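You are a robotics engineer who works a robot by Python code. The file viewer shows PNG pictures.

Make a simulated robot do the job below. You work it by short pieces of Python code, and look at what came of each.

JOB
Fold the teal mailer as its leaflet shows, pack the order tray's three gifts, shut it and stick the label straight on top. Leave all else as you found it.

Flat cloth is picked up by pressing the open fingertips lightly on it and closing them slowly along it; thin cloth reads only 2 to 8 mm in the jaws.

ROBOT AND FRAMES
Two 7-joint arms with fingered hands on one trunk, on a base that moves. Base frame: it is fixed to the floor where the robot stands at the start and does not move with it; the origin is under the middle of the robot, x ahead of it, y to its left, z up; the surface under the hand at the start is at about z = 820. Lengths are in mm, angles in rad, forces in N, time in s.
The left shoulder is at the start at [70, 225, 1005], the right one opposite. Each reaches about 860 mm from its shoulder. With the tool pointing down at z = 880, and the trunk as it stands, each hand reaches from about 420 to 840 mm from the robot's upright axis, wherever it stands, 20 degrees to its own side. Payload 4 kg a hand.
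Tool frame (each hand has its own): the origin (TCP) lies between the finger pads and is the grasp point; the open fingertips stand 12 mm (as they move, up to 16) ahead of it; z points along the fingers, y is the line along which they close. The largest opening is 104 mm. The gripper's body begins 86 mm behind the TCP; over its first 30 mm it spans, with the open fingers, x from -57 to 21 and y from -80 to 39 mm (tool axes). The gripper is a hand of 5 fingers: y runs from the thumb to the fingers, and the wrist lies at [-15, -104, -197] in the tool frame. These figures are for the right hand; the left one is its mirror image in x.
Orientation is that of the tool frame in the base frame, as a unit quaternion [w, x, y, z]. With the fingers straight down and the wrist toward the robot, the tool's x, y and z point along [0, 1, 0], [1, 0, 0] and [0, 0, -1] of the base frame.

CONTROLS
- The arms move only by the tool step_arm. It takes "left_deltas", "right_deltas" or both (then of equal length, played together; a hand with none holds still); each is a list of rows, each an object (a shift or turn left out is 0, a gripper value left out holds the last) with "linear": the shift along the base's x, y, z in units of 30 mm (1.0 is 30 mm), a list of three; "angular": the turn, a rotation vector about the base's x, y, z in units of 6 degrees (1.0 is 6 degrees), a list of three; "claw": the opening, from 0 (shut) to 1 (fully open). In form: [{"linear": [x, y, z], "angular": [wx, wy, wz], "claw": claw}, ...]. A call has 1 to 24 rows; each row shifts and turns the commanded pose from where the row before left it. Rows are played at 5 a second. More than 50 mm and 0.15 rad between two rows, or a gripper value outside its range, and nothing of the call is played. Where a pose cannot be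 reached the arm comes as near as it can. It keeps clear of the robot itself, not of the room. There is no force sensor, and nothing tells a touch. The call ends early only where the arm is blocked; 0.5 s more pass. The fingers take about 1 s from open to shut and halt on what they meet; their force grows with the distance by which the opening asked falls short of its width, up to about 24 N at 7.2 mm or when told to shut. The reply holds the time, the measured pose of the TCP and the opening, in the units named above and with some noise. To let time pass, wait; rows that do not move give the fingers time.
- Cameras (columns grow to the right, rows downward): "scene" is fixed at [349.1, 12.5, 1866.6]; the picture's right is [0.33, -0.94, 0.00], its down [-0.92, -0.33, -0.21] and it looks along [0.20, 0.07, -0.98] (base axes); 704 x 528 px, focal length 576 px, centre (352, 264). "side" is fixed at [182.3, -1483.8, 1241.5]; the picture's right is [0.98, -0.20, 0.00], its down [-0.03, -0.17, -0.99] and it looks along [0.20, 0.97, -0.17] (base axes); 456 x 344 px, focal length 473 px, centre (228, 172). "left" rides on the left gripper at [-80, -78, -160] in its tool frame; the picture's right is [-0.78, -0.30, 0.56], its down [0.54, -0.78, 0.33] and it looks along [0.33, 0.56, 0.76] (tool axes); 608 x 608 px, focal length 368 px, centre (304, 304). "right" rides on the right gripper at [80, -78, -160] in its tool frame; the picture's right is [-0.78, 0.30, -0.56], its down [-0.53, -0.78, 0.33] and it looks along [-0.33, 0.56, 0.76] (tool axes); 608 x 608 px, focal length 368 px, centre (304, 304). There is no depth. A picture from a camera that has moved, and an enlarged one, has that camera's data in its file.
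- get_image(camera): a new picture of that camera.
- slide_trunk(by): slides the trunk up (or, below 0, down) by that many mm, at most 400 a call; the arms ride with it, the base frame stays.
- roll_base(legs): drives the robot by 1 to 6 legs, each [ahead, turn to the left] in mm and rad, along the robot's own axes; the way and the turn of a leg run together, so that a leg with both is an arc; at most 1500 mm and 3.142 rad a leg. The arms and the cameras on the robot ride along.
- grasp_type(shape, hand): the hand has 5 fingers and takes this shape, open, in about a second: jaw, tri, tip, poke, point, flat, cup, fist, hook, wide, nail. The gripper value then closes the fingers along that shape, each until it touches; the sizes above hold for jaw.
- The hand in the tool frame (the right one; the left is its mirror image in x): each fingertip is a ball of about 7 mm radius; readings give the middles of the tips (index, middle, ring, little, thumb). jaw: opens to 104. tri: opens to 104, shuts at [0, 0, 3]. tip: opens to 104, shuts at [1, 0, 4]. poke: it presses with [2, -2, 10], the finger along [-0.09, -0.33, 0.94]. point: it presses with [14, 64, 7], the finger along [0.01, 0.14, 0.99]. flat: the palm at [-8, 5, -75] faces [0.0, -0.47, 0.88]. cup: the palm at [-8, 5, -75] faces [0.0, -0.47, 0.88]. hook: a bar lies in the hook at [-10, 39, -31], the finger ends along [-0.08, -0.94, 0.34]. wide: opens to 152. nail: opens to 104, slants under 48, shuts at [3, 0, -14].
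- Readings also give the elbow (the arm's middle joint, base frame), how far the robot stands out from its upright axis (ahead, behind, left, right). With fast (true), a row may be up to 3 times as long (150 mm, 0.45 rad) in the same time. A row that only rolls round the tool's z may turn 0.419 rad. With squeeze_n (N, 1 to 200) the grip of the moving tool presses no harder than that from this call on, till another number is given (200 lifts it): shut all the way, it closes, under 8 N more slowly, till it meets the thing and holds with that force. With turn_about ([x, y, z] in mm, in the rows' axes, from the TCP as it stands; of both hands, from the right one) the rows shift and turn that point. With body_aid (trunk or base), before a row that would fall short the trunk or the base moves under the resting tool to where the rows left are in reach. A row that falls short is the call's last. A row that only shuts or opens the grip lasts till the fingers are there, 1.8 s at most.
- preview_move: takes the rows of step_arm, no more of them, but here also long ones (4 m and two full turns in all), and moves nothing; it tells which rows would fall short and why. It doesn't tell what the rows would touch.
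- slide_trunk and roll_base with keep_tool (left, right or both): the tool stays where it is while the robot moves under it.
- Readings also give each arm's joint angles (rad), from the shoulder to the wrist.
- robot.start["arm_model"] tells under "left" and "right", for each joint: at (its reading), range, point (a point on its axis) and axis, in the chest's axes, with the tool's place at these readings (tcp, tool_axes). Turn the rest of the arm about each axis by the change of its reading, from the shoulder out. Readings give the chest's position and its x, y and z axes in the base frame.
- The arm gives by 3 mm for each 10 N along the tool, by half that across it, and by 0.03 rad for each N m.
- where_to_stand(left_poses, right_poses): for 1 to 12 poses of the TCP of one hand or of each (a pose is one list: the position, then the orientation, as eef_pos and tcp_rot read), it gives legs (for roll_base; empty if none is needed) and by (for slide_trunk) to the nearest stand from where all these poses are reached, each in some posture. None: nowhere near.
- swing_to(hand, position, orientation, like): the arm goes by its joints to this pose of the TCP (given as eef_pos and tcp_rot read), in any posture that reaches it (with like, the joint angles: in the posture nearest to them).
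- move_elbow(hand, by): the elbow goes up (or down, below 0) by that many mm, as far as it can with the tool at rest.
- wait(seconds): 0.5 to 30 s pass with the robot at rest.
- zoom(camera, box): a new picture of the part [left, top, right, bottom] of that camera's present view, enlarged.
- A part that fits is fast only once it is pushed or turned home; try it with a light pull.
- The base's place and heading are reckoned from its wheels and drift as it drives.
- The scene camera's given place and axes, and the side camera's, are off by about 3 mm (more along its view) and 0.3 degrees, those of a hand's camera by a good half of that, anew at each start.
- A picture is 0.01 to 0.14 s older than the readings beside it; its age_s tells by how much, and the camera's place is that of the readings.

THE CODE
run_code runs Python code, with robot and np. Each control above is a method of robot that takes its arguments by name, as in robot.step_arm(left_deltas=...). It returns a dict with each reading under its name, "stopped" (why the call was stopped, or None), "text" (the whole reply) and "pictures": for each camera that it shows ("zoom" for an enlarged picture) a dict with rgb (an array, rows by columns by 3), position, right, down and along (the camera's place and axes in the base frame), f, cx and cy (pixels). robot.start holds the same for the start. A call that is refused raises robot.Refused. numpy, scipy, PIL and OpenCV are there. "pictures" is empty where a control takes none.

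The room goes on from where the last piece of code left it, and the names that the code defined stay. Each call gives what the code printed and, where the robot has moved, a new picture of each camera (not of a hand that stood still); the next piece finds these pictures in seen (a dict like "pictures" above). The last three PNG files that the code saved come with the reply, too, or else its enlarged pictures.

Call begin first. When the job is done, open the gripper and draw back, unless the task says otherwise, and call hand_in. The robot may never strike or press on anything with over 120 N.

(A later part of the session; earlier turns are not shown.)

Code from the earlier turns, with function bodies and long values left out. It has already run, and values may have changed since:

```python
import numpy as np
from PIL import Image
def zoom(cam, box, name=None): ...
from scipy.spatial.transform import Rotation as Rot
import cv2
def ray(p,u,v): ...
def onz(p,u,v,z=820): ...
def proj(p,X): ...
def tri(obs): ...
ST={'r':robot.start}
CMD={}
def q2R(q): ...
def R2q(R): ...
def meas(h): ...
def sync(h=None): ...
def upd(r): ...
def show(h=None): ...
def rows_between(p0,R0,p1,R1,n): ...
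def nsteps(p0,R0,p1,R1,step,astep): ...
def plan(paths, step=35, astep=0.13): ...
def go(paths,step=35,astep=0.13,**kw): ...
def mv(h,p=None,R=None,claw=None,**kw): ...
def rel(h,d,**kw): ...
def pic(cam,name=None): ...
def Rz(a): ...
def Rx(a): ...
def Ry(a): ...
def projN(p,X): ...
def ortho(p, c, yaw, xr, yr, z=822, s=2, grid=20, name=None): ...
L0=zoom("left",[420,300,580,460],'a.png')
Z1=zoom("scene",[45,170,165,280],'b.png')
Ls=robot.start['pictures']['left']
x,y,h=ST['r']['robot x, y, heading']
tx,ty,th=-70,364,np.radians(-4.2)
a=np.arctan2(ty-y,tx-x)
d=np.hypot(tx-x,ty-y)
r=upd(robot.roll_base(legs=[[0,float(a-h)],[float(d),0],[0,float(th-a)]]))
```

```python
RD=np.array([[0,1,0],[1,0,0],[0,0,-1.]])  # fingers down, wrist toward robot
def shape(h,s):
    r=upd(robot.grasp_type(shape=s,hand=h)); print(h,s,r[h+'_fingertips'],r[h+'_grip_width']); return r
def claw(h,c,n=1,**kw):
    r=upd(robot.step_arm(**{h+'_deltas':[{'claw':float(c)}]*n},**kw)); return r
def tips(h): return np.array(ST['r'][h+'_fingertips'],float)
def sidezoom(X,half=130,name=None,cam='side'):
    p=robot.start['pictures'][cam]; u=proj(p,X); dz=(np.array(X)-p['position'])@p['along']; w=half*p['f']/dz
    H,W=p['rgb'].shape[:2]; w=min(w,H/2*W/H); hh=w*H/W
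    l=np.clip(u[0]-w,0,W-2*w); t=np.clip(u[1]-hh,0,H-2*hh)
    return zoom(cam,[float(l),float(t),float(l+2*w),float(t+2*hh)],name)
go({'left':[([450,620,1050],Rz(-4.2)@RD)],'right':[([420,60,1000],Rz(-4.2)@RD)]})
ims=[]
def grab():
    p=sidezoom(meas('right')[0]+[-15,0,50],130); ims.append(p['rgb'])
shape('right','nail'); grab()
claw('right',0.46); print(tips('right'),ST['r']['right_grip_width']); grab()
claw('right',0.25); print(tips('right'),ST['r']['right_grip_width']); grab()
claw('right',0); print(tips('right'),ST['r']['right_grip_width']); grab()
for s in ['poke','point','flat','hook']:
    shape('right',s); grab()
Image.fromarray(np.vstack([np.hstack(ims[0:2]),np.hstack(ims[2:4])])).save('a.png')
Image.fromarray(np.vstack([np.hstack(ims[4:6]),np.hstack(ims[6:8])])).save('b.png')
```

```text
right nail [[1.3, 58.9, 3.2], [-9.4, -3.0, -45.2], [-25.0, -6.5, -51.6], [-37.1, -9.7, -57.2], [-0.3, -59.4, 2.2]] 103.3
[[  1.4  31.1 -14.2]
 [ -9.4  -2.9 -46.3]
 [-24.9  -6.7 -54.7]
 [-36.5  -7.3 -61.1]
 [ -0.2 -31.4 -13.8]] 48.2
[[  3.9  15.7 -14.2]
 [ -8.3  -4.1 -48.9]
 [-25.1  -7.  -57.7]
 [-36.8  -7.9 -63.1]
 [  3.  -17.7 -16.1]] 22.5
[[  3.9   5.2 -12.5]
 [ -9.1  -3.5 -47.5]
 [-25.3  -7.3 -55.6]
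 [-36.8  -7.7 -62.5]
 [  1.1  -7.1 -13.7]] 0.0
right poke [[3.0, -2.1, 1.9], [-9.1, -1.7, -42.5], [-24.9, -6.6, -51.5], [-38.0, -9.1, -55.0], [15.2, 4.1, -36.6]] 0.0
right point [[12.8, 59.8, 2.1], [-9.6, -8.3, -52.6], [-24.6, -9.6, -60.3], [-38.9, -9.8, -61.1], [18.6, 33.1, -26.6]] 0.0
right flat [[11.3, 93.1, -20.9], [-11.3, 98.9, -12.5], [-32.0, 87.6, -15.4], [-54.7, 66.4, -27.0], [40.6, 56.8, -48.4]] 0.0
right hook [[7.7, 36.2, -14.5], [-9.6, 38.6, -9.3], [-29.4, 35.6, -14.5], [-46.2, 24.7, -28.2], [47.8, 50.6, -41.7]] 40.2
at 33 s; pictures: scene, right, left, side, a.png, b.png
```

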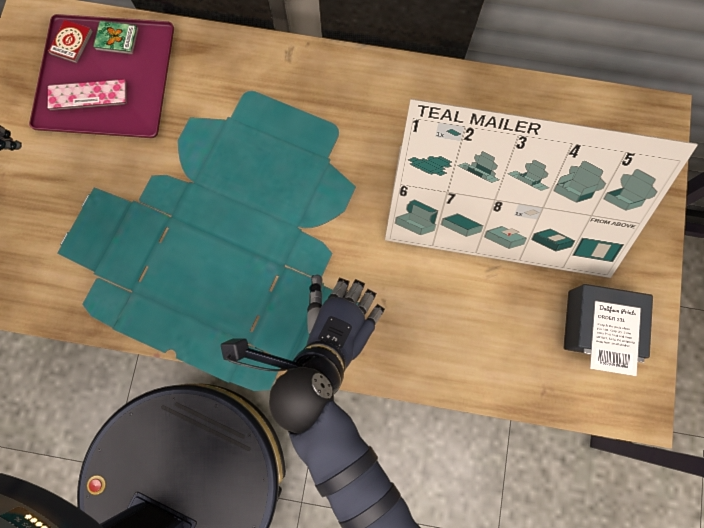

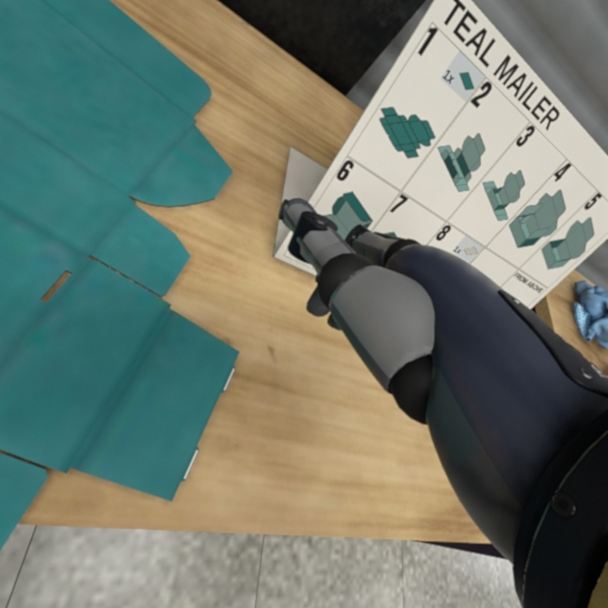

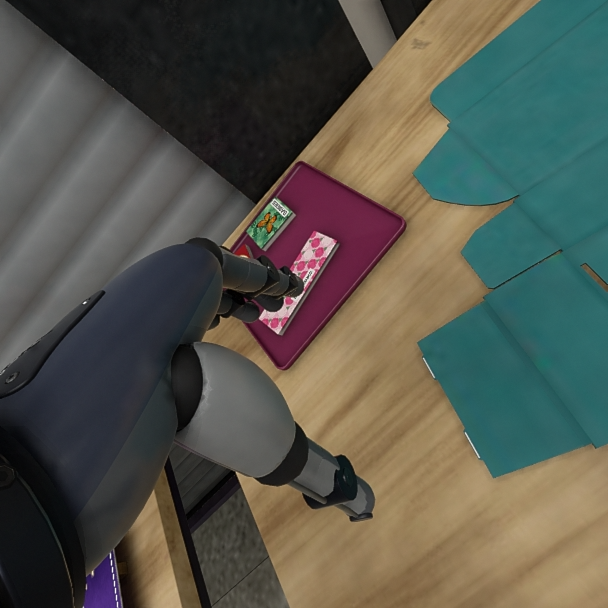

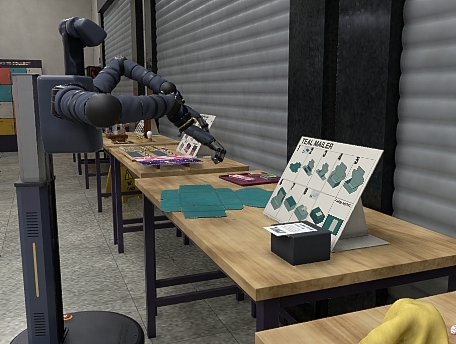

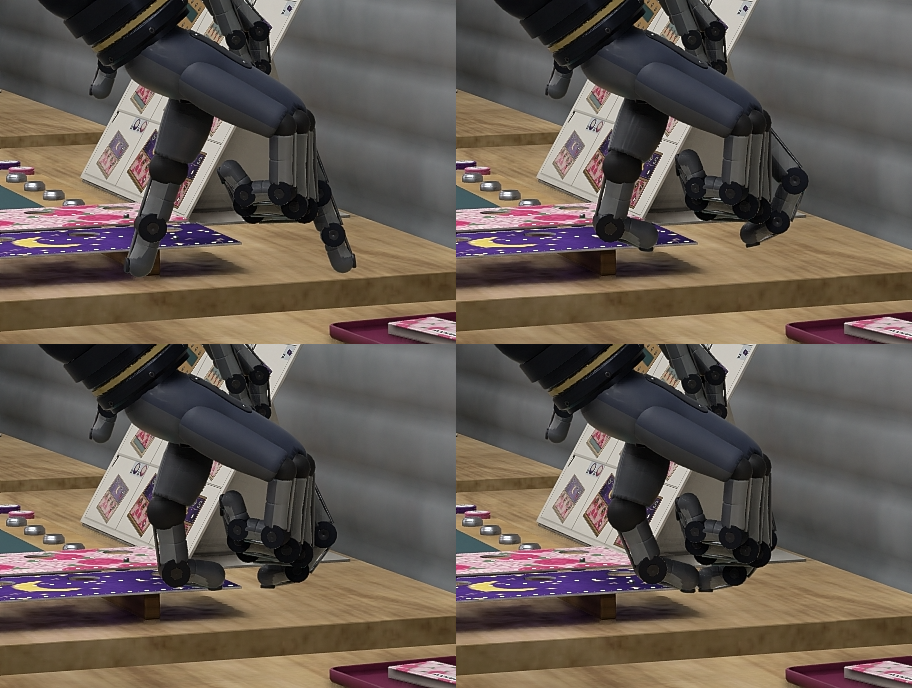

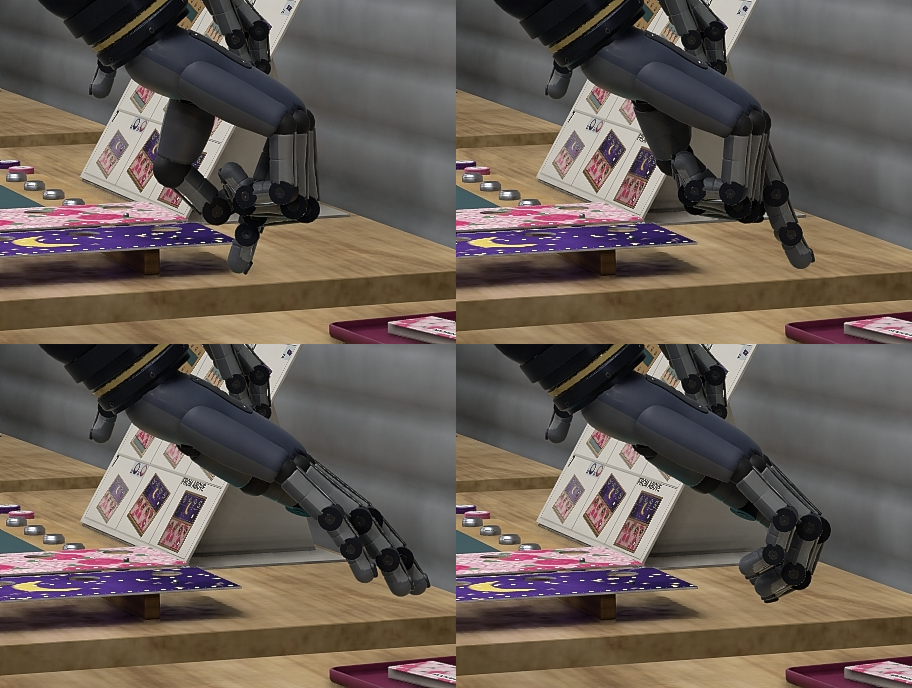

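```python
shape('right','nail'); claw('right',0.44); print(tips('right'))
sidezoom(meas('right')[0]+[0,0,15],60,'a.png')
zoom('right',[220,240,420,440],'b.png')
AM=robot.start['arm_model']
def fk(h,q,full=False):
    m=AM[h]; R=np.eye(3); t=np.zeros(3); pts=[]; axs=[]
    for i in range(7):
        a=R@np.array(m['axis'][i]); p=R@np.array(m['point'][i])+t
        pts.append(p); axs.append(a)
        Ri=Rot.from_rotvec(a/np.linalg.norm(a)*(q[i]-m['at'][i])).as_matrix()
        R=Ri@R; t=Ri@(t-p)+p
    P=R@np.array(m['tcp'])+t; RR=R@np.array(m['tool_axes']).T
    return (P,RR,np.array(pts),np.array(axs)) if full else (P,RR)
def chest():
    r=ST['r']; return np.array(r['chest position'],float),np.array(r['chest axes'],float)
for h in ['left','right']:
    P,R=fk(h,ST['r'][h+'_joint angles']); c,A=chest()
    print(h,meas(h)[0],A.T@P+c,A@P+c)
print(chest()[1].tolist())
```

```text
right nail [[0.0, 57.2, 2.8], [-9.5, -2.5, -42.9], [-25.0, -5.8, -52.4], [-38.2, -7.7, -56.7], [3.8, -55.7, 3.0]] 97.3
[[  2.3  26.2 -13.5]
 [ -9.3  -4.1 -48.7]
 [-24.6  -6.8 -55.7]
 [-36.5  -7.6 -61.8]
 [  1.1 -28.3 -14.1]]
left [ 452.8  621.2 1047.7] [ 453.3  620.9 1048.9] [ 404.7  698.2 1049. ]
right [420.6  61.9 999.3] [421.2  61.8 999.4] [461.1 141.  999.5]
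[[0.9969, -0.079, -0.0001], [0.079, 0.9969, 0.0], [0.0001, 0.0, 1.0]]
at 35 s; pictures: scene, side, a.png, b.png
```

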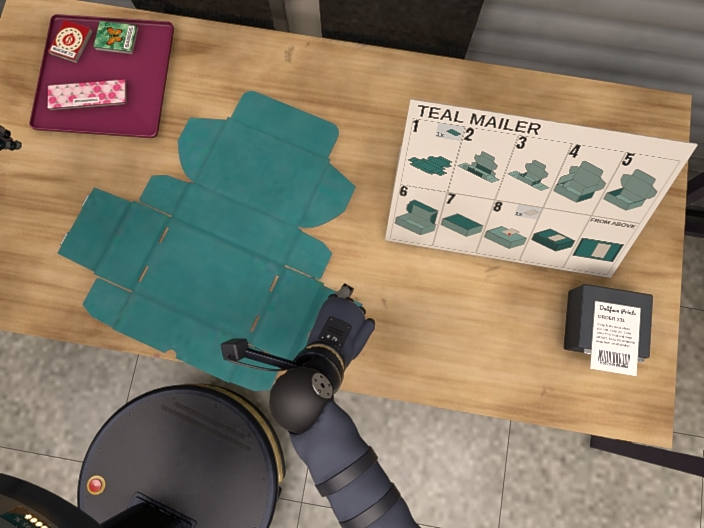

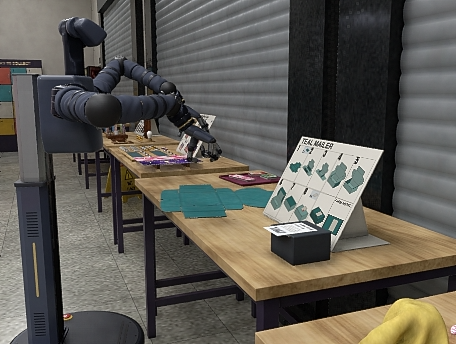

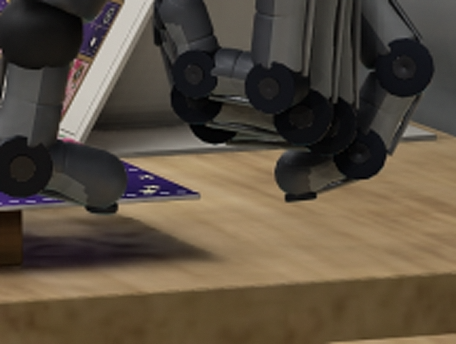

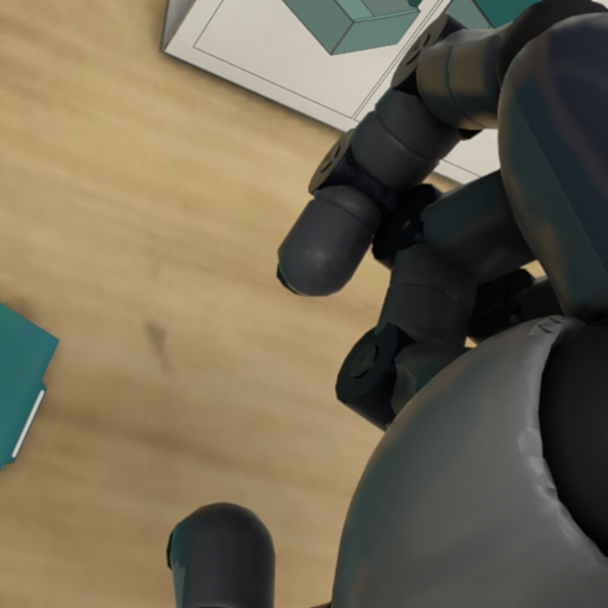

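```python
def mir(P): return [(x,-y) for x,y in P]
earF=[(-80,118),(-80,186),(-84,190),(-136,190),(-148.5,165),(-151.5,118)]
earB=[(-x,y) for x,y in earF]
wing=[(155,110.5),(160,128),(172,144),(196,163),(220,178),(273,178),(297,110.5)]
outer=[(-78,121.5),(78,121.5),(78,198.5),(-78,198.5)]
spine=[(-73.5,198.5),(73.5,198.5),(73.5,205),(-73.5,205)]
inner=[(-73.5,205),(73.5,205),(70.5,280),(55,280),(54,283),(27,283),(26,280),(-26,280),(-27,283),(-54,283),(-55,280),(-70.5,280)]
PAN={'base':(None,None,None,[(-78,-121.5),(78,-121.5),(78,121.5),(-78,121.5)]),
'front':('base',(-78,0),(0,1,0),[(-78,-118),(-78,118),(-153.5,118),(-153.5,11),(-143,0),(-153.5,-11),(-153.5,-118)]),
'back':('base',(78,0),(0,-1,0),[(78,-118),(78,118),(154.5,118),(154.5,-118)]),
'lid':('back',(154.5,0),(0,-1,0),[(154.5,-110.5),(154.5,110.5),(303.5,110.5),(303.5,-110.5)]),
'tuck':('lid',(303.5,0),(0,-1,0),[(303.5,-105),(303.5,105),(357,105),(369,100),(374.5,88),(374.5,-88),(369,-100),(357,-105)])}
for s,sg in (('L',1),('R',-1)):
    f=(lambda P:P) if sg>0 else mir
    PAN['fe'+s]=('front',(0,118*sg),(sg,0,0),f(earF)); PAN['be'+s]=('back',(0,118*sg),(sg,0,0),f(earB))
    PAN['w'+s]=('lid',(0,110.5*sg),(sg,0,0),f(wing)); PAN['o'+s]=('base',(0,121.5*sg),(sg,0,0),f(outer))
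    PAN['s'+s]=('o'+s,(0,198.5*sg),(sg,0,0),f(spine)); PAN['i'+s]=('s'+s,(0,205*sg),(sg,0,0),f(inner))
ANG={k:0. for k in PAN}
BOX=dict(x=443.,y=326.5,yaw=-4.2,z=822.)
def panT(n,ang):
    par,p,a,_=PAN[n]
    if par is None: return np.eye(3),np.zeros(3)
    R0,t0=panT(par,ang); R=Rot.from_rotvec(np.array(a,float)*np.radians(ang.get(n,0))).as_matrix(); p=np.array([p[0],p[1],0.])
    return R0@R, R0@(p-R@p)+t0
def W(p,B=None):
    B=B or BOX; return np.array(p,float)@Rz(B['yaw']).T+np.array([B['x'],B['y'],B['z']])
def Lc(P,B=None):
    B=B or BOX; return (np.array(P,float)-np.array([B['x'],B['y'],B['z']]))@Rz(B['yaw'])
def WR(R): return Rz(BOX['yaw'])@R
def pp(n,xy,ang=None):
    R,t=panT(n,ang or ANG); xy=np.array(xy,float)
    if xy.shape[-1]==2: xy=np.concatenate([xy,np.zeros(xy.shape[:-1]+(1,))],-1)
    return xy@R.T+t
def overlay(p,ang=None,B=None,name=None,up=1,only=None):
    im=cv2.resize(p['rgb'],None,fx=up,fy=up,interpolation=cv2.INTER_CUBIC).copy()
    for n in PAN:
        if only and n not in only: continue
        P=W(pp(n,PAN[n][3],ang),B)
        if (((P-p['position'])@p['along'])<15).any(): continue
        cv2.polylines(im,[np.round((projN(p,P)*up-0.5)*8).astype(np.int32)],True,(255,60,60),1,cv2.LINE_AA,3)
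    if not only:
      for sx in (1,-1):
        for sy in (1,-1):
            P=W([(sx*25,sy*112,0),(sx*56.5,sy*112,0),(sx*56.5,sy*117,0),(sx*25,sy*117,0)],B)
            if (((P-p['position'])@p['along'])<15).any(): continue
            cv2.polylines(im,[np.round((projN(p,P)*up-0.5)*8).astype(np.int32)],True,(255,255,0),1,cv2.LINE_AA,3)
    if name: Image.fromarray(im).save(name)
    return im
PL=pic('left');PR=pic('right')
overlay(PL,name='a.png',up=1.5);overlay(PR,name='b.png',up=1.5);overlay(zoom("scene",[40,80,380,400]),name='c.png',up=1.5);
```

```text
at 35 s; pictures: a.png, b.png, c.png
```

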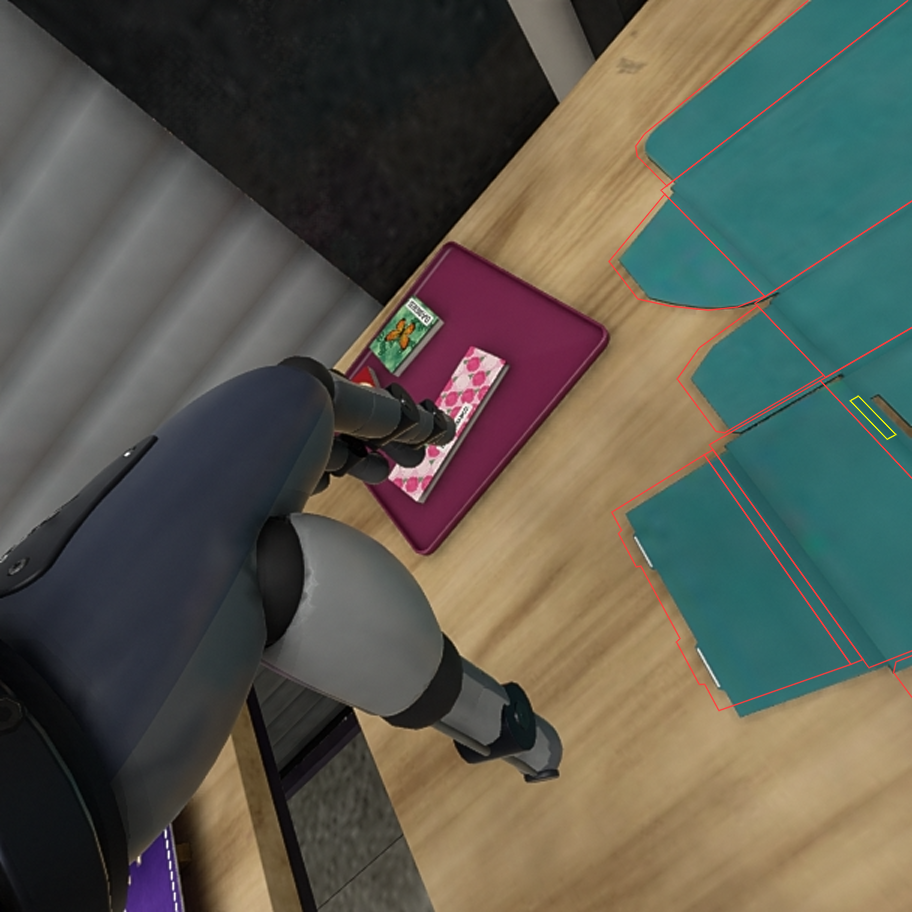

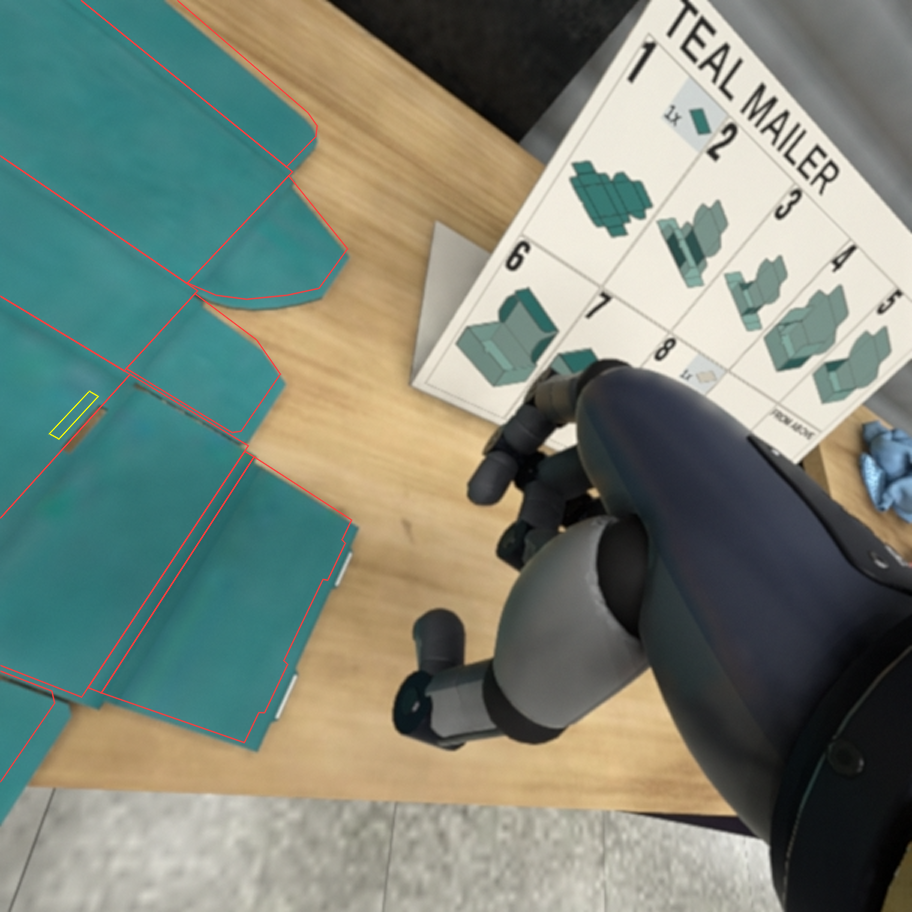

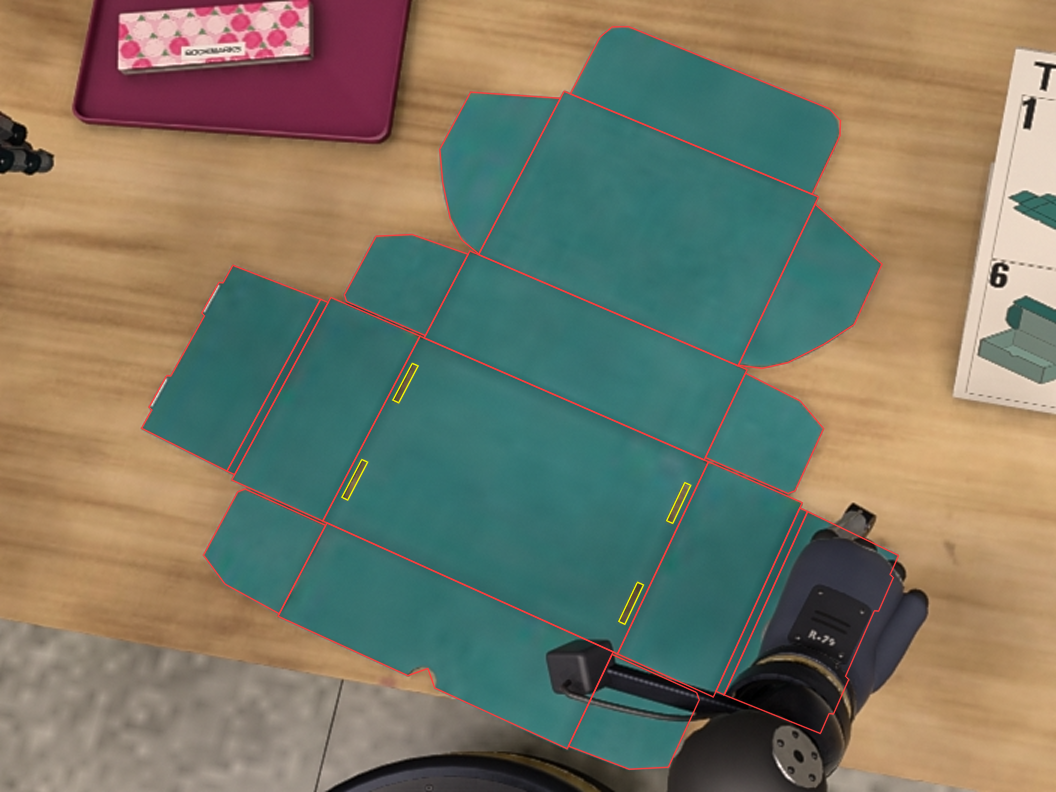

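```python
from scipy.optimize import least_squares
def fitbox(obs,freez=False,B0=None):
    B0=B0 or BOX
    def mk(v): return dict(x=v[0],y=v[1],yaw=v[2],z=v[3] if freez else B0['z'])
    def res(v): return np.concatenate([proj(p,W(l,mk(v)))-np.array(uv) for p,l,uv in obs])
    s=least_squares(res,[B0['x'],B0['y'],B0['yaw'],B0['z']]); print('res px',s.fun)
    return {k:round(float(v),2) for k,v in mk(s.x).items()}
oL=[(PL,(70.5,280,0),(626/1.5,514/1.5)),(PL,(-70.5,280,0),(741/1.5,715/1.5)),(PL,(273,178,0),(619/1.5,263/1.5)),(PL,(135.5,190,0),(692/1.5,380/1.5))]
oR=[(PR,(70.5,-280,0),(358/1.5,528/1.5)),(PR,(-70.5,-280,0),(259/1.5,751/1.5)),(PR,(273,-178,0),(348/1.5,256/1.5)),(PR,(135.5,-190,0),(285/1.5,383/1.5))]
print(fitbox(oL+oR,True)); print(fitbox(oL+oR)); print(fitbox(oL,True)); print(fitbox(oR,True))
```

```text
res px [ 0.2  0.9 -0.3  0.5 -0.3 -0.1 -0.6  0.6  0.6 -0.3 -1.1 -0.8  1.9  0.6  1.   0.8]
{'x': 438.85, 'y': 318.37, 'yaw': -3.62, 'z': 819.01}
res px [-0.4  1.  -0.5  1.7 -0.8 -1.  -0.9  0.   1.3 -0.3 -0.8  0.6  2.5 -0.6  1.3  0.1]
{'x': 437.98, 'y': 318.62, 'yaw': -3.63, 'z': 822.0}
res px [ 0.5  0.4 -0.1 -0.2 -0.  -0.5 -0.3  0.2]
{'x': 439.17, 'y': 317.91, 'yaw': -3.64, 'z': 818.82}
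res px [ 0.3 -0.4 -0.2 -0.   0.2 -0.3 -0.2  0.7]
{'x': 436.07, 'y': 318.38, 'yaw': -3.12, 'z': 819.57}
at 35 s; pictures: none, as the robot has not moved
```

```python
BOX.update(x=438.3,y=318.4,yaw=-3.6,z=821.)
FIX=dict(R=Rz(0.6),a=np.array([443,326.5,822.]),b=np.array([438.3,318.4,821.]))
def fix(p):
    q=dict(p); R=FIX['R']
    q['position']=R@(np.array(p['position'])-FIX['a'])+FIX['b']
    for k in ('right','down','along'): q[k]=R@np.array(p[k])
    return q
def czoom(cam,X,half=130,name=None):
    p=fix(robot.start['pictures'][cam]); u=proj(p,X); dz=(np.array(X)-p['position'])@p['along']; w=half*p['f']/dz
    H,Wd=p['rgb'].shape[:2]; w=min(w,Wd/2); hh=w*H/Wd
    l=np.clip(u[0]-w,0,Wd-2*w); t=np.clip(u[1]-hh,0,H-2*hh)
    return fix(zoom(cam,[float(l),float(t),float(l+2*w),float(t+2*hh)],name))
def prev(paths):
    rows,poses=plan(paths,step=1e4,astep=1.0)
    r=robot.preview_move(**{h+'_deltas':rows[h] for h in rows}); print(r['text'][:900]); return r
def HR(yaw=0,pitch=0,roll=0):
    # pitch>0: fingers (tool z) swing toward tool +y ; roll about tool y
    return WR(Rz(yaw)@RD@Rx(-pitch)@Ry(roll))
def showL(h=None):
    for k in ([h] if h else ['left','right']):
        p,R=meas(k); pc,Rc=CMD[k]
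        print(k,'loc',Lc(p),'err',(p-pc)@Rz(BOX['yaw']),'rot',np.degrees(Rot.from_matrix(R@Rc.T).as_rotvec()),'grip',ST['r'][k+'_grip_width'],'q',np.round(ST['r'][k+'_joint angles'],2).tolist())
print(Rz(0)@RD@Rx(-20))
prev({'left':[(W([-10,130,100]),HR(-90)),(W([-10,130,10]),HR(-90))]})
go({'left':[(W([-10,130,100]),HR(-90)),(W([-10,130,25]),HR(-90))]})
showL('left')
for z in [18,15,13,11,9,7]:
    mv('left',W([-10,130,z])); showL('left'); print(tips('left')[[0,1,2,4]].ravel())
    if meas('left')[0][2]-CMD['left'][0][2]>2.2: break
```

```text
[[ 0.   0.9  0.3]
 [ 1.   0.   0. ]
 [ 0.   0.3 -0.9]]
left hand would fall short: row 3 (row 3: joint 1, 2, 5 at its end (1 is at the shoulder); short by 62.0 mm and 0.0 rad; another posture of the arm reaches the last pose; with body_aid the robot looks for a place from which the rows are in reach)
left fingertips at the last pose, as now bent (base frame): [[427.0, 392.0, 828.0], [444.0, 390.0, 827.0], [460.0, 388.0, 831.0], [476.0, 390.0, 850.0], [440.0, 509.0, 829.0]]
left loc [-10.8 130.6  73.5] err [-0.8  0.6 48.5] rot [0. 0. 0.] grip 103.9 q [-1.17, 2.54, 0.59, 1.74, 2.83, -0.49, -1.5]
left loc [-12.2 129.9  71.6] err [-2.2 -0.1 53.6] rot [ 0.3 -0.4  0.2] grip 103.9 q [-1.17, 2.54, 0.59, 1.74, 2.83, -0.48, -1.5]
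[ -6.4  58.1   3.3  11.2  58.1   3.9  27.9  60.1   0.5   0.3 -58.4   2. ]
at 40 s; pictures: scene, left, side
```

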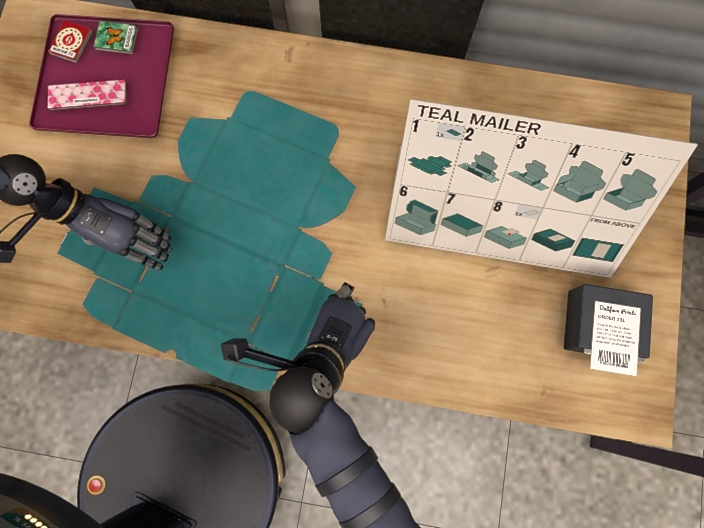

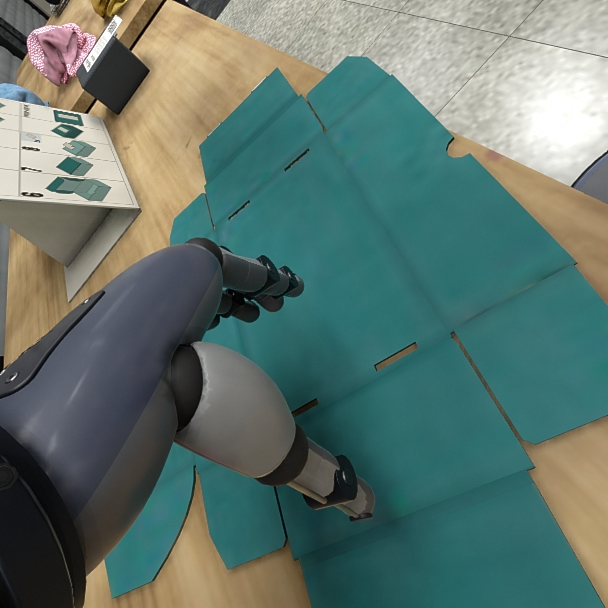

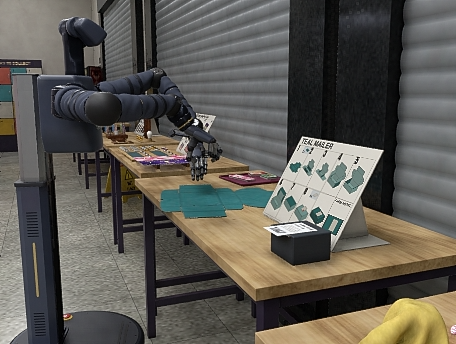

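```python
print(ST['r']['text'][-500:])
sync('left')
def fkw(h,q,ch=None):
    c,A=ch or chest(); P,R,pts,axs=fk(h,q,True); return A.T@P+c,A.T@R,pts@A+c,axs@A
def ik(h,P,R,q0,ch=None,it=60,center=0.3):
    rg=np.array(AM[h]['range']); mid=rg.mean(1); hw=(rg[:,1]-rg[:,0])/2; q=np.array(q0,float)
    for i in range(it):
        p,r,pts,axs=fkw(h,q,ch)
        e=np.r_[(P-p)/300,Rot.from_matrix(R@r.T).as_rotvec()]
        J=np.vstack([np.cross(axs,p-pts).T/300,axs.T])
        Jp=J.T@np.linalg.inv(J@J.T+1e-4*np.eye(6))
        u=(q-mid)/hw; g=-center*u**3 if i<it-6 else 0*u
        dq=Jp@e+(np.eye(7)-Jp@J)@g
        m=np.abs(dq).max()
        if m>0.35: dq*=0.35/m
        q=np.clip(q+dq,rg[:,0],rg[:,1])
        if m<2e-4 and np.linalg.norm(e)<1e-3: break
    p,r,pts,axs=fkw(h,q,ch)
    err=np.linalg.norm(P-p)+300*np.linalg.norm(Rot.from_matrix(R@r.T).as_rotvec())
    return q,err,float(np.minimum(q-rg[:,0],rg[:,1]-q).min()),pts[3]
def iks(h,P,R,n=14,ch=None,pr=True):
    rg=np.array(AM[h]['range']); out=[]; rs=np.random.RandomState(0)
    for k in range(n):
        q0=np.array(ST['r'][h+'_joint angles']) if k==0 else rs.uniform(rg[:,0]*0.8,rg[:,1]*0.8)
        q,e,m,el=ik(h,np.array(P,float),R,q0,ch)
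        if e<2 and not any(np.abs(q-o[0]).max()<0.3 for o in out): out.append((q,e,m,el))
    out.sort(key=lambda o:-o[2])
    if pr:
        for q,e,m,el in out: print('  q',np.round(q,2).tolist(),'margin %.2f'%m,'elbow loc',Lc(el))
    return out
for yaw in [-90,-45,0]:
    print('left yaw',yaw); iks('left',W([-10,130,10]),HR(yaw))
print('right front'); iks('right',W([-135,35,8]),HR(0))
print('right now',ST['r']['right_joint angles'])
```

```text
-47.2], [-25.2, -6.9, -55.5], [-36.9, -8.0, -61.8], [0.6, -31.9, -13.7]]
right_joint angles: [1.492, 1.166, -1.511, 2.185, 0.974, -1.253, 1.1]
right_elbow: [117.3, -185.4, 1194.2]
left joints allow a turn about the tool's z of: [0.0, -0.349]
trunk travel left (down, up): [-701.0, 239.0]
robot x, y, heading: [-59.2, 353.0, -0.076]
stands out: [570.0, 270.0, 481.0, 588.0]
chest position: [-58.3, 352.7, 1206.3]
chest axes: [[0.9969, -0.0791, -0.0002], [0.0791, 0.9969, 0.0], [0.0002, -0.0001, 1.0]]
left yaw -90
  q [0.75, 0.72, -0.95, 1.65, 1.5, -1.19, -0.92] margin 0.82 elbow loc [-236.1  430.3  205.3]
  q [1.11, 0.82, -1.48, 1.65, -1.38, 0.9, 2.2] margin 0.80 elbow loc [-205.   451.   281.1]
left yaw -45
  q [0.6, 0.8, -0.93, 1.94, 0.85, -1.01, 0.15] margin 0.57 elbow loc [-274.9  450.3  193.2]
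  q [1.24, 0.91, -1.74, 1.94, -2.27, 0.67, -2.59] margin 0.41 elbow loc [-214.5  471.   310.8]
left yaw 0
  q [0.61, 0.68, -1.05, 2.05, 0.29, -1.44, 1.12] margin 0.46 elbow loc [-259.1  417.7  172.1]
  q [0.36, 0.51, -0.72, 2.05, 0.16, -1.51, 0.84] margin 0.46 elbow loc [-303.9  373.1  114.6]
  q [1.19, 0.76, -1.73, 2.05, -2.69, 1.27, -1.58] margin 0.17 elbow loc [-187.7  435.9  287.8]
right front
  q [1.5, 0.02, -2.16, 2.08, -2.48, 1.51, -0.84] margin 0.39 elbow loc [-102.8 -217.9  350.8]
  q [0.18, 0.06, -1.04, 2.08, -0.37, -1.76, 0.9] margin 0.25 elbow loc [-362.9 -226.4   61.9]
right now [1.492, 1.166, -1.511, 2.185, 0.974, -1.253, 1.1]
at 40 s; pictures: none, as the robot has not moved
```

```python
def go(paths,step=35,astep=0.13,**kw):
    rows,poses=plan(paths,step,astep)
    n=len(next(iter(rows.values())))
    for i in range(0,n,24):
        r=upd(robot.step_arm(**{h+'_deltas':rows[h][i:i+24] for h in rows},**kw))
        for h in rows: CMD[h]=poses[h][min(i+24,n)-1]
        t=r['text']; short=('short' in t) or ('blocked' in t)
        if r.get('stopped') or short:
            print('!!',[l for l in t.split('\n') if 'short' in l or 'block' in l or 'stop' in l])
            for h in rows: sync(h)
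            return False
    return True
def swing(h,P,R,like=None):
    if like is None: like=iks(h,P,R,pr=False)[0][0]
    else: like=ik(h,np.array(P,float),R,like)[0]
    r=upd(robot.swing_to(hand=h,position=[float(x) for x in P],orientation=R2q(R),like=[float(x) for x in like])); CMD[h]=(np.array(P,float),R); showL(h)
mv('left',W([-10,170,220]))
swing('left',W([-10,170,220]),HR(-90),[0.75,0.72,-0.95,1.65,1.5,-1.19,-0.92])
ok=go({'left':[(W([-10,130,100]),HR(-90)),(W([-10,130,25]),HR(-90))]})
showL('left')
if ok:
  for z in [18,15,13,11,9,7,5]:
    mv('left',W([-10,130,z])); showL('left'); print(tips('left')[[0,1,2,4]].ravel())
    if meas('left')[0][2]-CMD['left'][0][2]>2.2: break
```

```text
left loc [-10.7 170.2 220.1] err [-0.7  0.2  0.1] rot [-0.  -0.1  0. ] grip 103.9 q [-0.85, 2.37, 0.66, 1.78, 2.7, -0.83, -1.26]
!! ['left hand out of reach, approached as far as the arm can: row 6 (row 6: joint 1, 2, 5 at its end (1 is at the shoulder); short by 25.0 mm and 0.0 rad)']
left loc [-10.5 131.2  73.5] err [0. 0. 0.] rot [0. 0. 0.] grip 103.9 q [-1.17, 2.54, 0.59, 1.74, 2.83, -0.49, -1.5]
at 48 s; pictures: scene, left, side
```

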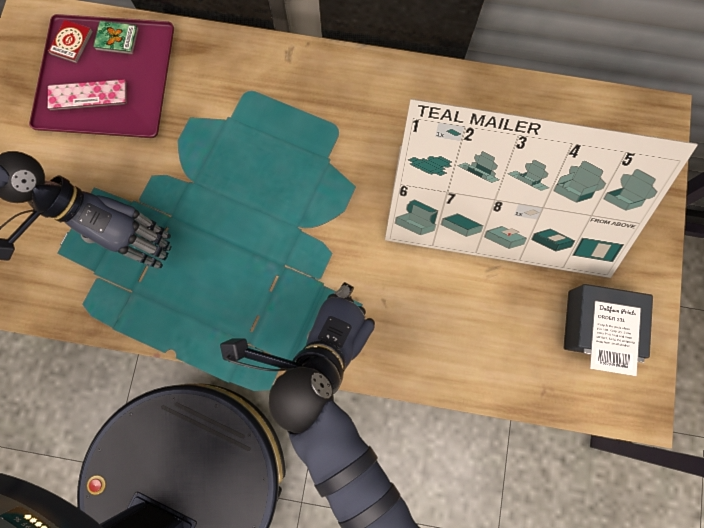

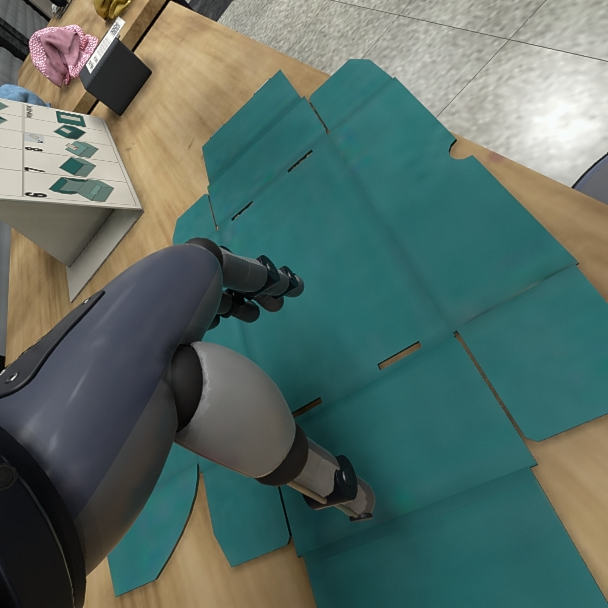

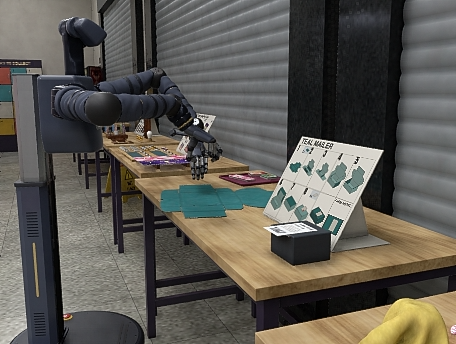

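```python
mv('left',W([-10,200,250]))
P=W([-30,280,280]);R=HR(-60)
o=iks('left',P,R)
like=ik('left',P,R,[0.75,0.72,-0.95,1.65,1.5,-1.19,-0.92])[0]; print(like.round(2).tolist())
try:
    r=upd(robot.swing_to(hand='left',position=[float(x) for x in P],orientation=R2q(R),like=[float(x) for x in like])); sync('left'); print(r['text'])
except robot.Refused as e: print('refused',e)
```

```text
q [1.18, 1.26, -0.81, 1.93, 1.84, -1.37, -0.37] margin 0.58 elbow loc [-308.2  533.9  354.6]
  q [-0.54, 1.94, 0.63, 1.93, 2.23, -0.96, -0.6] margin 0.58 elbow loc [-340.4  529.   488.1]
  q [1.52, 1.32, -1.22, 1.93, -1.22, 1.26, 2.73] margin 0.27 elbow loc [-319.1  539.4  388.1]
  q [-0.27, 2.3, 0.1, 1.93, -0.35, 0.71, 2.1] margin 0.27 elbow loc [-342.3  470.5  592.7]
  q [2.42, -0.31, 2.27, 1.93, 1.38, 1.48, 0.82] margin 0.09 elbow loc [-205.5  135.7  615.9]
  q [2.34, -0.37, 2.18, 1.93, -1.71, -1.57, -2.34] margin 0.04 elbow loc [-193.9  119.7  596.9]
[1.2, 1.26, -0.83, 1.93, 1.84, -1.37, -0.37]
time_s: 53.8
left_eef_pos: [425.8, 599.7, 1101.5]
left_tcp_rot: [0.001, 0.973, 0.23, 0.002]
left_grip_width: 103.9
left_shape: jaw
left_fingertips: [[-6.4, 58.1, 3.3], [11.2, 58.1, 3.9], [27.9, 60.1, 0.5], [43.4, 57.1, -19.2], [0.3, -58.4, 2.0]]
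left_joint angles: [1.141, 1.253, -0.763, 1.936, 1.826, -1.382, -0.37]
left_elbow: [165.6, 868.5, 1174.1]
right_eef_pos: [421.4, 60.7, 998.5]
right_tcp_rot: [-0.001, 0.732, 0.682, -0.002]
right_grip_width: 44.0
right_shape: nail
right_fingertips: [[0.8, 29.7, -13.4], [-9.0, -3.8, -47.2], [-25.2, -6.9, -55.5], [-36.9, -8.0, -61.8], [0.6, -31.9, -13.7]]
right_joint angles: [1.459, 1.166, -1.482, 2.185, 0.965, -1.258, 1.094]
right_elbow: [116.9, -183.4, 1190.1]
trunk travel left (down, up): [-701.0, 239.0]
robot x, y, heading: [-59.2, 353.0, -0.076]
stands out: [570.0, 270.0, 609.0, 588.0]
chest position: [-59.3, 352.3, 1207.2]
chest axes: [[0.9969, -0.0791, -0.0001], [0.0791, 0.9969, -0.0001], [0.0001, 0.0001, 1.0]]
at 54 s; pictures: scene, left, side
```

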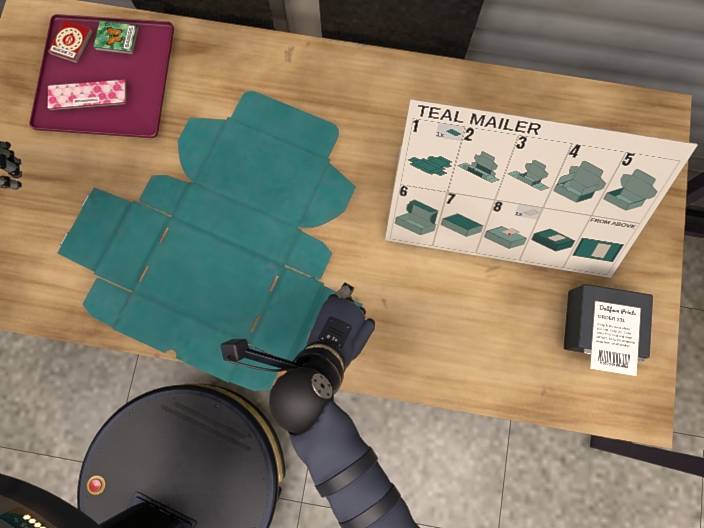

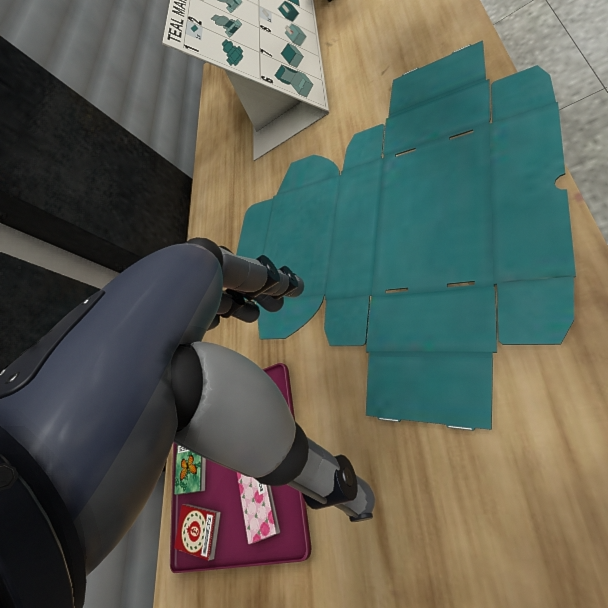

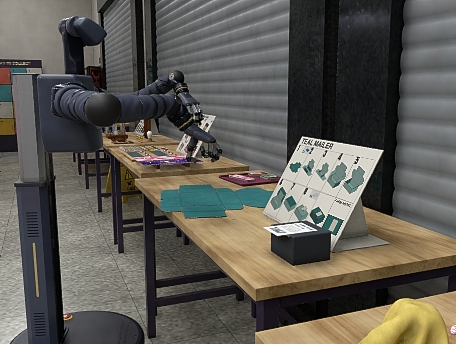

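```python
ok=go({'left':[(W([-10,130,100]),HR(-90)),(W([-10,130,25]),HR(-90))]})
showL('left')
if ok:
  for z in [18,15,13,11,9,7,5]:
    mv('left',W([-10,130,z])); showL('left'); print(tips('left')[[0,1,2,4]].ravel())
    if meas('left')[0][2]-CMD['left'][0][2]>2.2: break
```

```text
left loc [-10.7 129.2  23.5] err [-0.7 -0.8 -1.5] rot [ 0.1 -0.  -0.1] grip 103.9 q [0.87, 0.77, -1.09, 1.67, 1.57, -1.13, -0.89]
left loc [-10.2 130.6  16.2] err [-0.2  0.6 -1.8] rot [ 0.1 -0.  -0.1] grip 103.9 q [0.86, 0.77, -1.09, 1.66, 1.57, -1.12, -0.91]
[ -6.4  58.1   3.3  11.2  58.1   3.9  27.9  60.1   0.5   0.3 -58.4   2. ]
left loc [-11.5 130.3  14.6] err [-1.5  0.3 -0.4] rot [ 0.1 -0.  -0.1] grip 103.9 q [0.85, 0.77, -1.09, 1.66, 1.57, -1.12, -0.91]
[ -6.4  58.1   3.3  11.2  58.1   3.9  27.9  60.1   0.5   0.3 -58.4   2. ]
left loc [ -9.7 129.8  12.7] err [ 0.3 -0.2 -0.3] rot [-0.2  0.  -0.2] grip 103.5 q [0.85, 0.77, -1.09, 1.65, 1.57, -1.12, -0.92]
[ -6.4  58.1   3.3  11.2  58.1   3.9  27.9  60.1   0.5   0.3 -58.4   2. ]
left loc [ -9.7 129.8  12.3] err [ 0.3 -0.2  1.3] rot [-0.3 -0.1 -0.2] grip 103.4 q [0.85, 0.77, -1.09, 1.65, 1.57, -1.11, -0.92]
[ -6.4  58.1   3.3  11.2  58.1   3.9  27.9  60.1   0.5   0.3 -58.4   2. ]
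left loc [-10.3 130.1  11.9] err [-0.3  0.1  2.9] rot [-0.7 -0.1 -0.1] grip 103.6 q [0.84, 0.77, -1.08, 1.65, 1.58, -1.11, -0.93]
[ -6.4  58.1   3.3  11.4  58.1   3.9  27.9  60.1   0.5   0.3 -58.4   2. ]
at 59 s; pictures: scene, left, side
```

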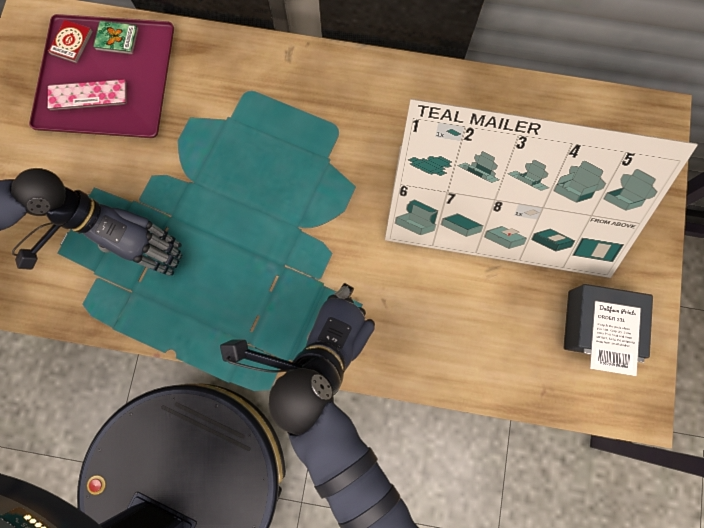

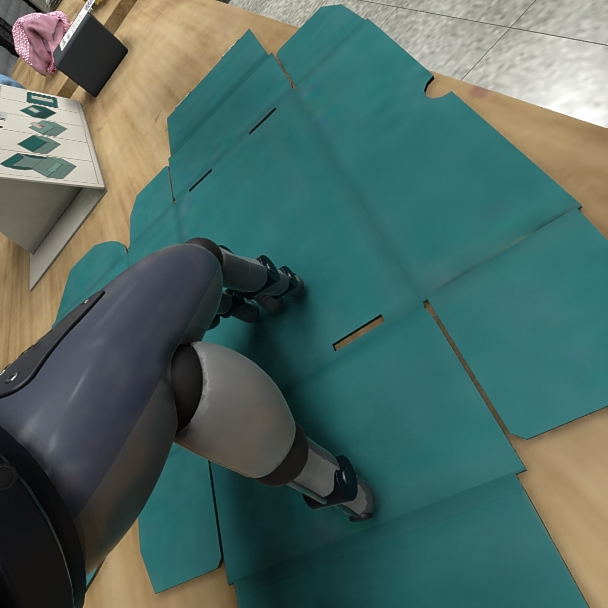

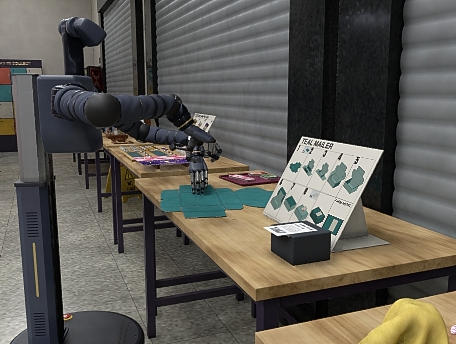

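```python
BOX['z']=822.; FIX['b'][2]=822.
def at(tp,lp,R): return W(lp)-R@np.array(tp,float)
def tipL(h,i): 
    p,R=meas(h); return Lc(p+R@tips(h)[i])
def touch(h,d,maxd,stepmm=1.5,thr=1.8):
    d=Rz(BOX['yaw'])@np.array(d,float); n=int(np.ceil(maxd/stepmm)); log=[]
    for i in range(n):
        if not rel(h,d*stepmm): return False
        e=-(meas(h)[0]-CMD[h][0])@d; log.append(round(float(e),1))
        if e>thr: print('touch',log); return True
    print('no touch',log); return False
TH=np.array([0.6,-31.9,-13.7])
R=HR(0,5)
ok=go({'right':[(at(TH,[-165,-100,120],R),R),(at(TH,[-165,35,60],R),R),(at(TH,[-165,35,16],R),R)]})
showL('right'); print(tipL('right',4),tipL('right',0))
p=pic('right'); overlay(p,name='a.png',up=1.5)
czoom('side',W([-140,35,20]),70,'b.png')
zoom('left',[420,60,560,200],'c.png');
```

```text
!! ['right hand out of reach, approached as far as the arm can: row 6 (row 6: joint 4 at its end (1 is at the shoulder); short by 20.0 mm and 0.017 rad)']
right loc [ -99.9 -136.9  125.7] err [0. 0. 0.] rot [0. 0. 0.] grip 44.0 q [1.32, 0.85, -1.63, 2.51, 0.57, -1.61, 1.64]
[-132.6 -136.3  137.3] [ -71.1 -136.3  141. ]
at 61 s; pictures: scene, right, side, a.png, b.png, c.png
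```

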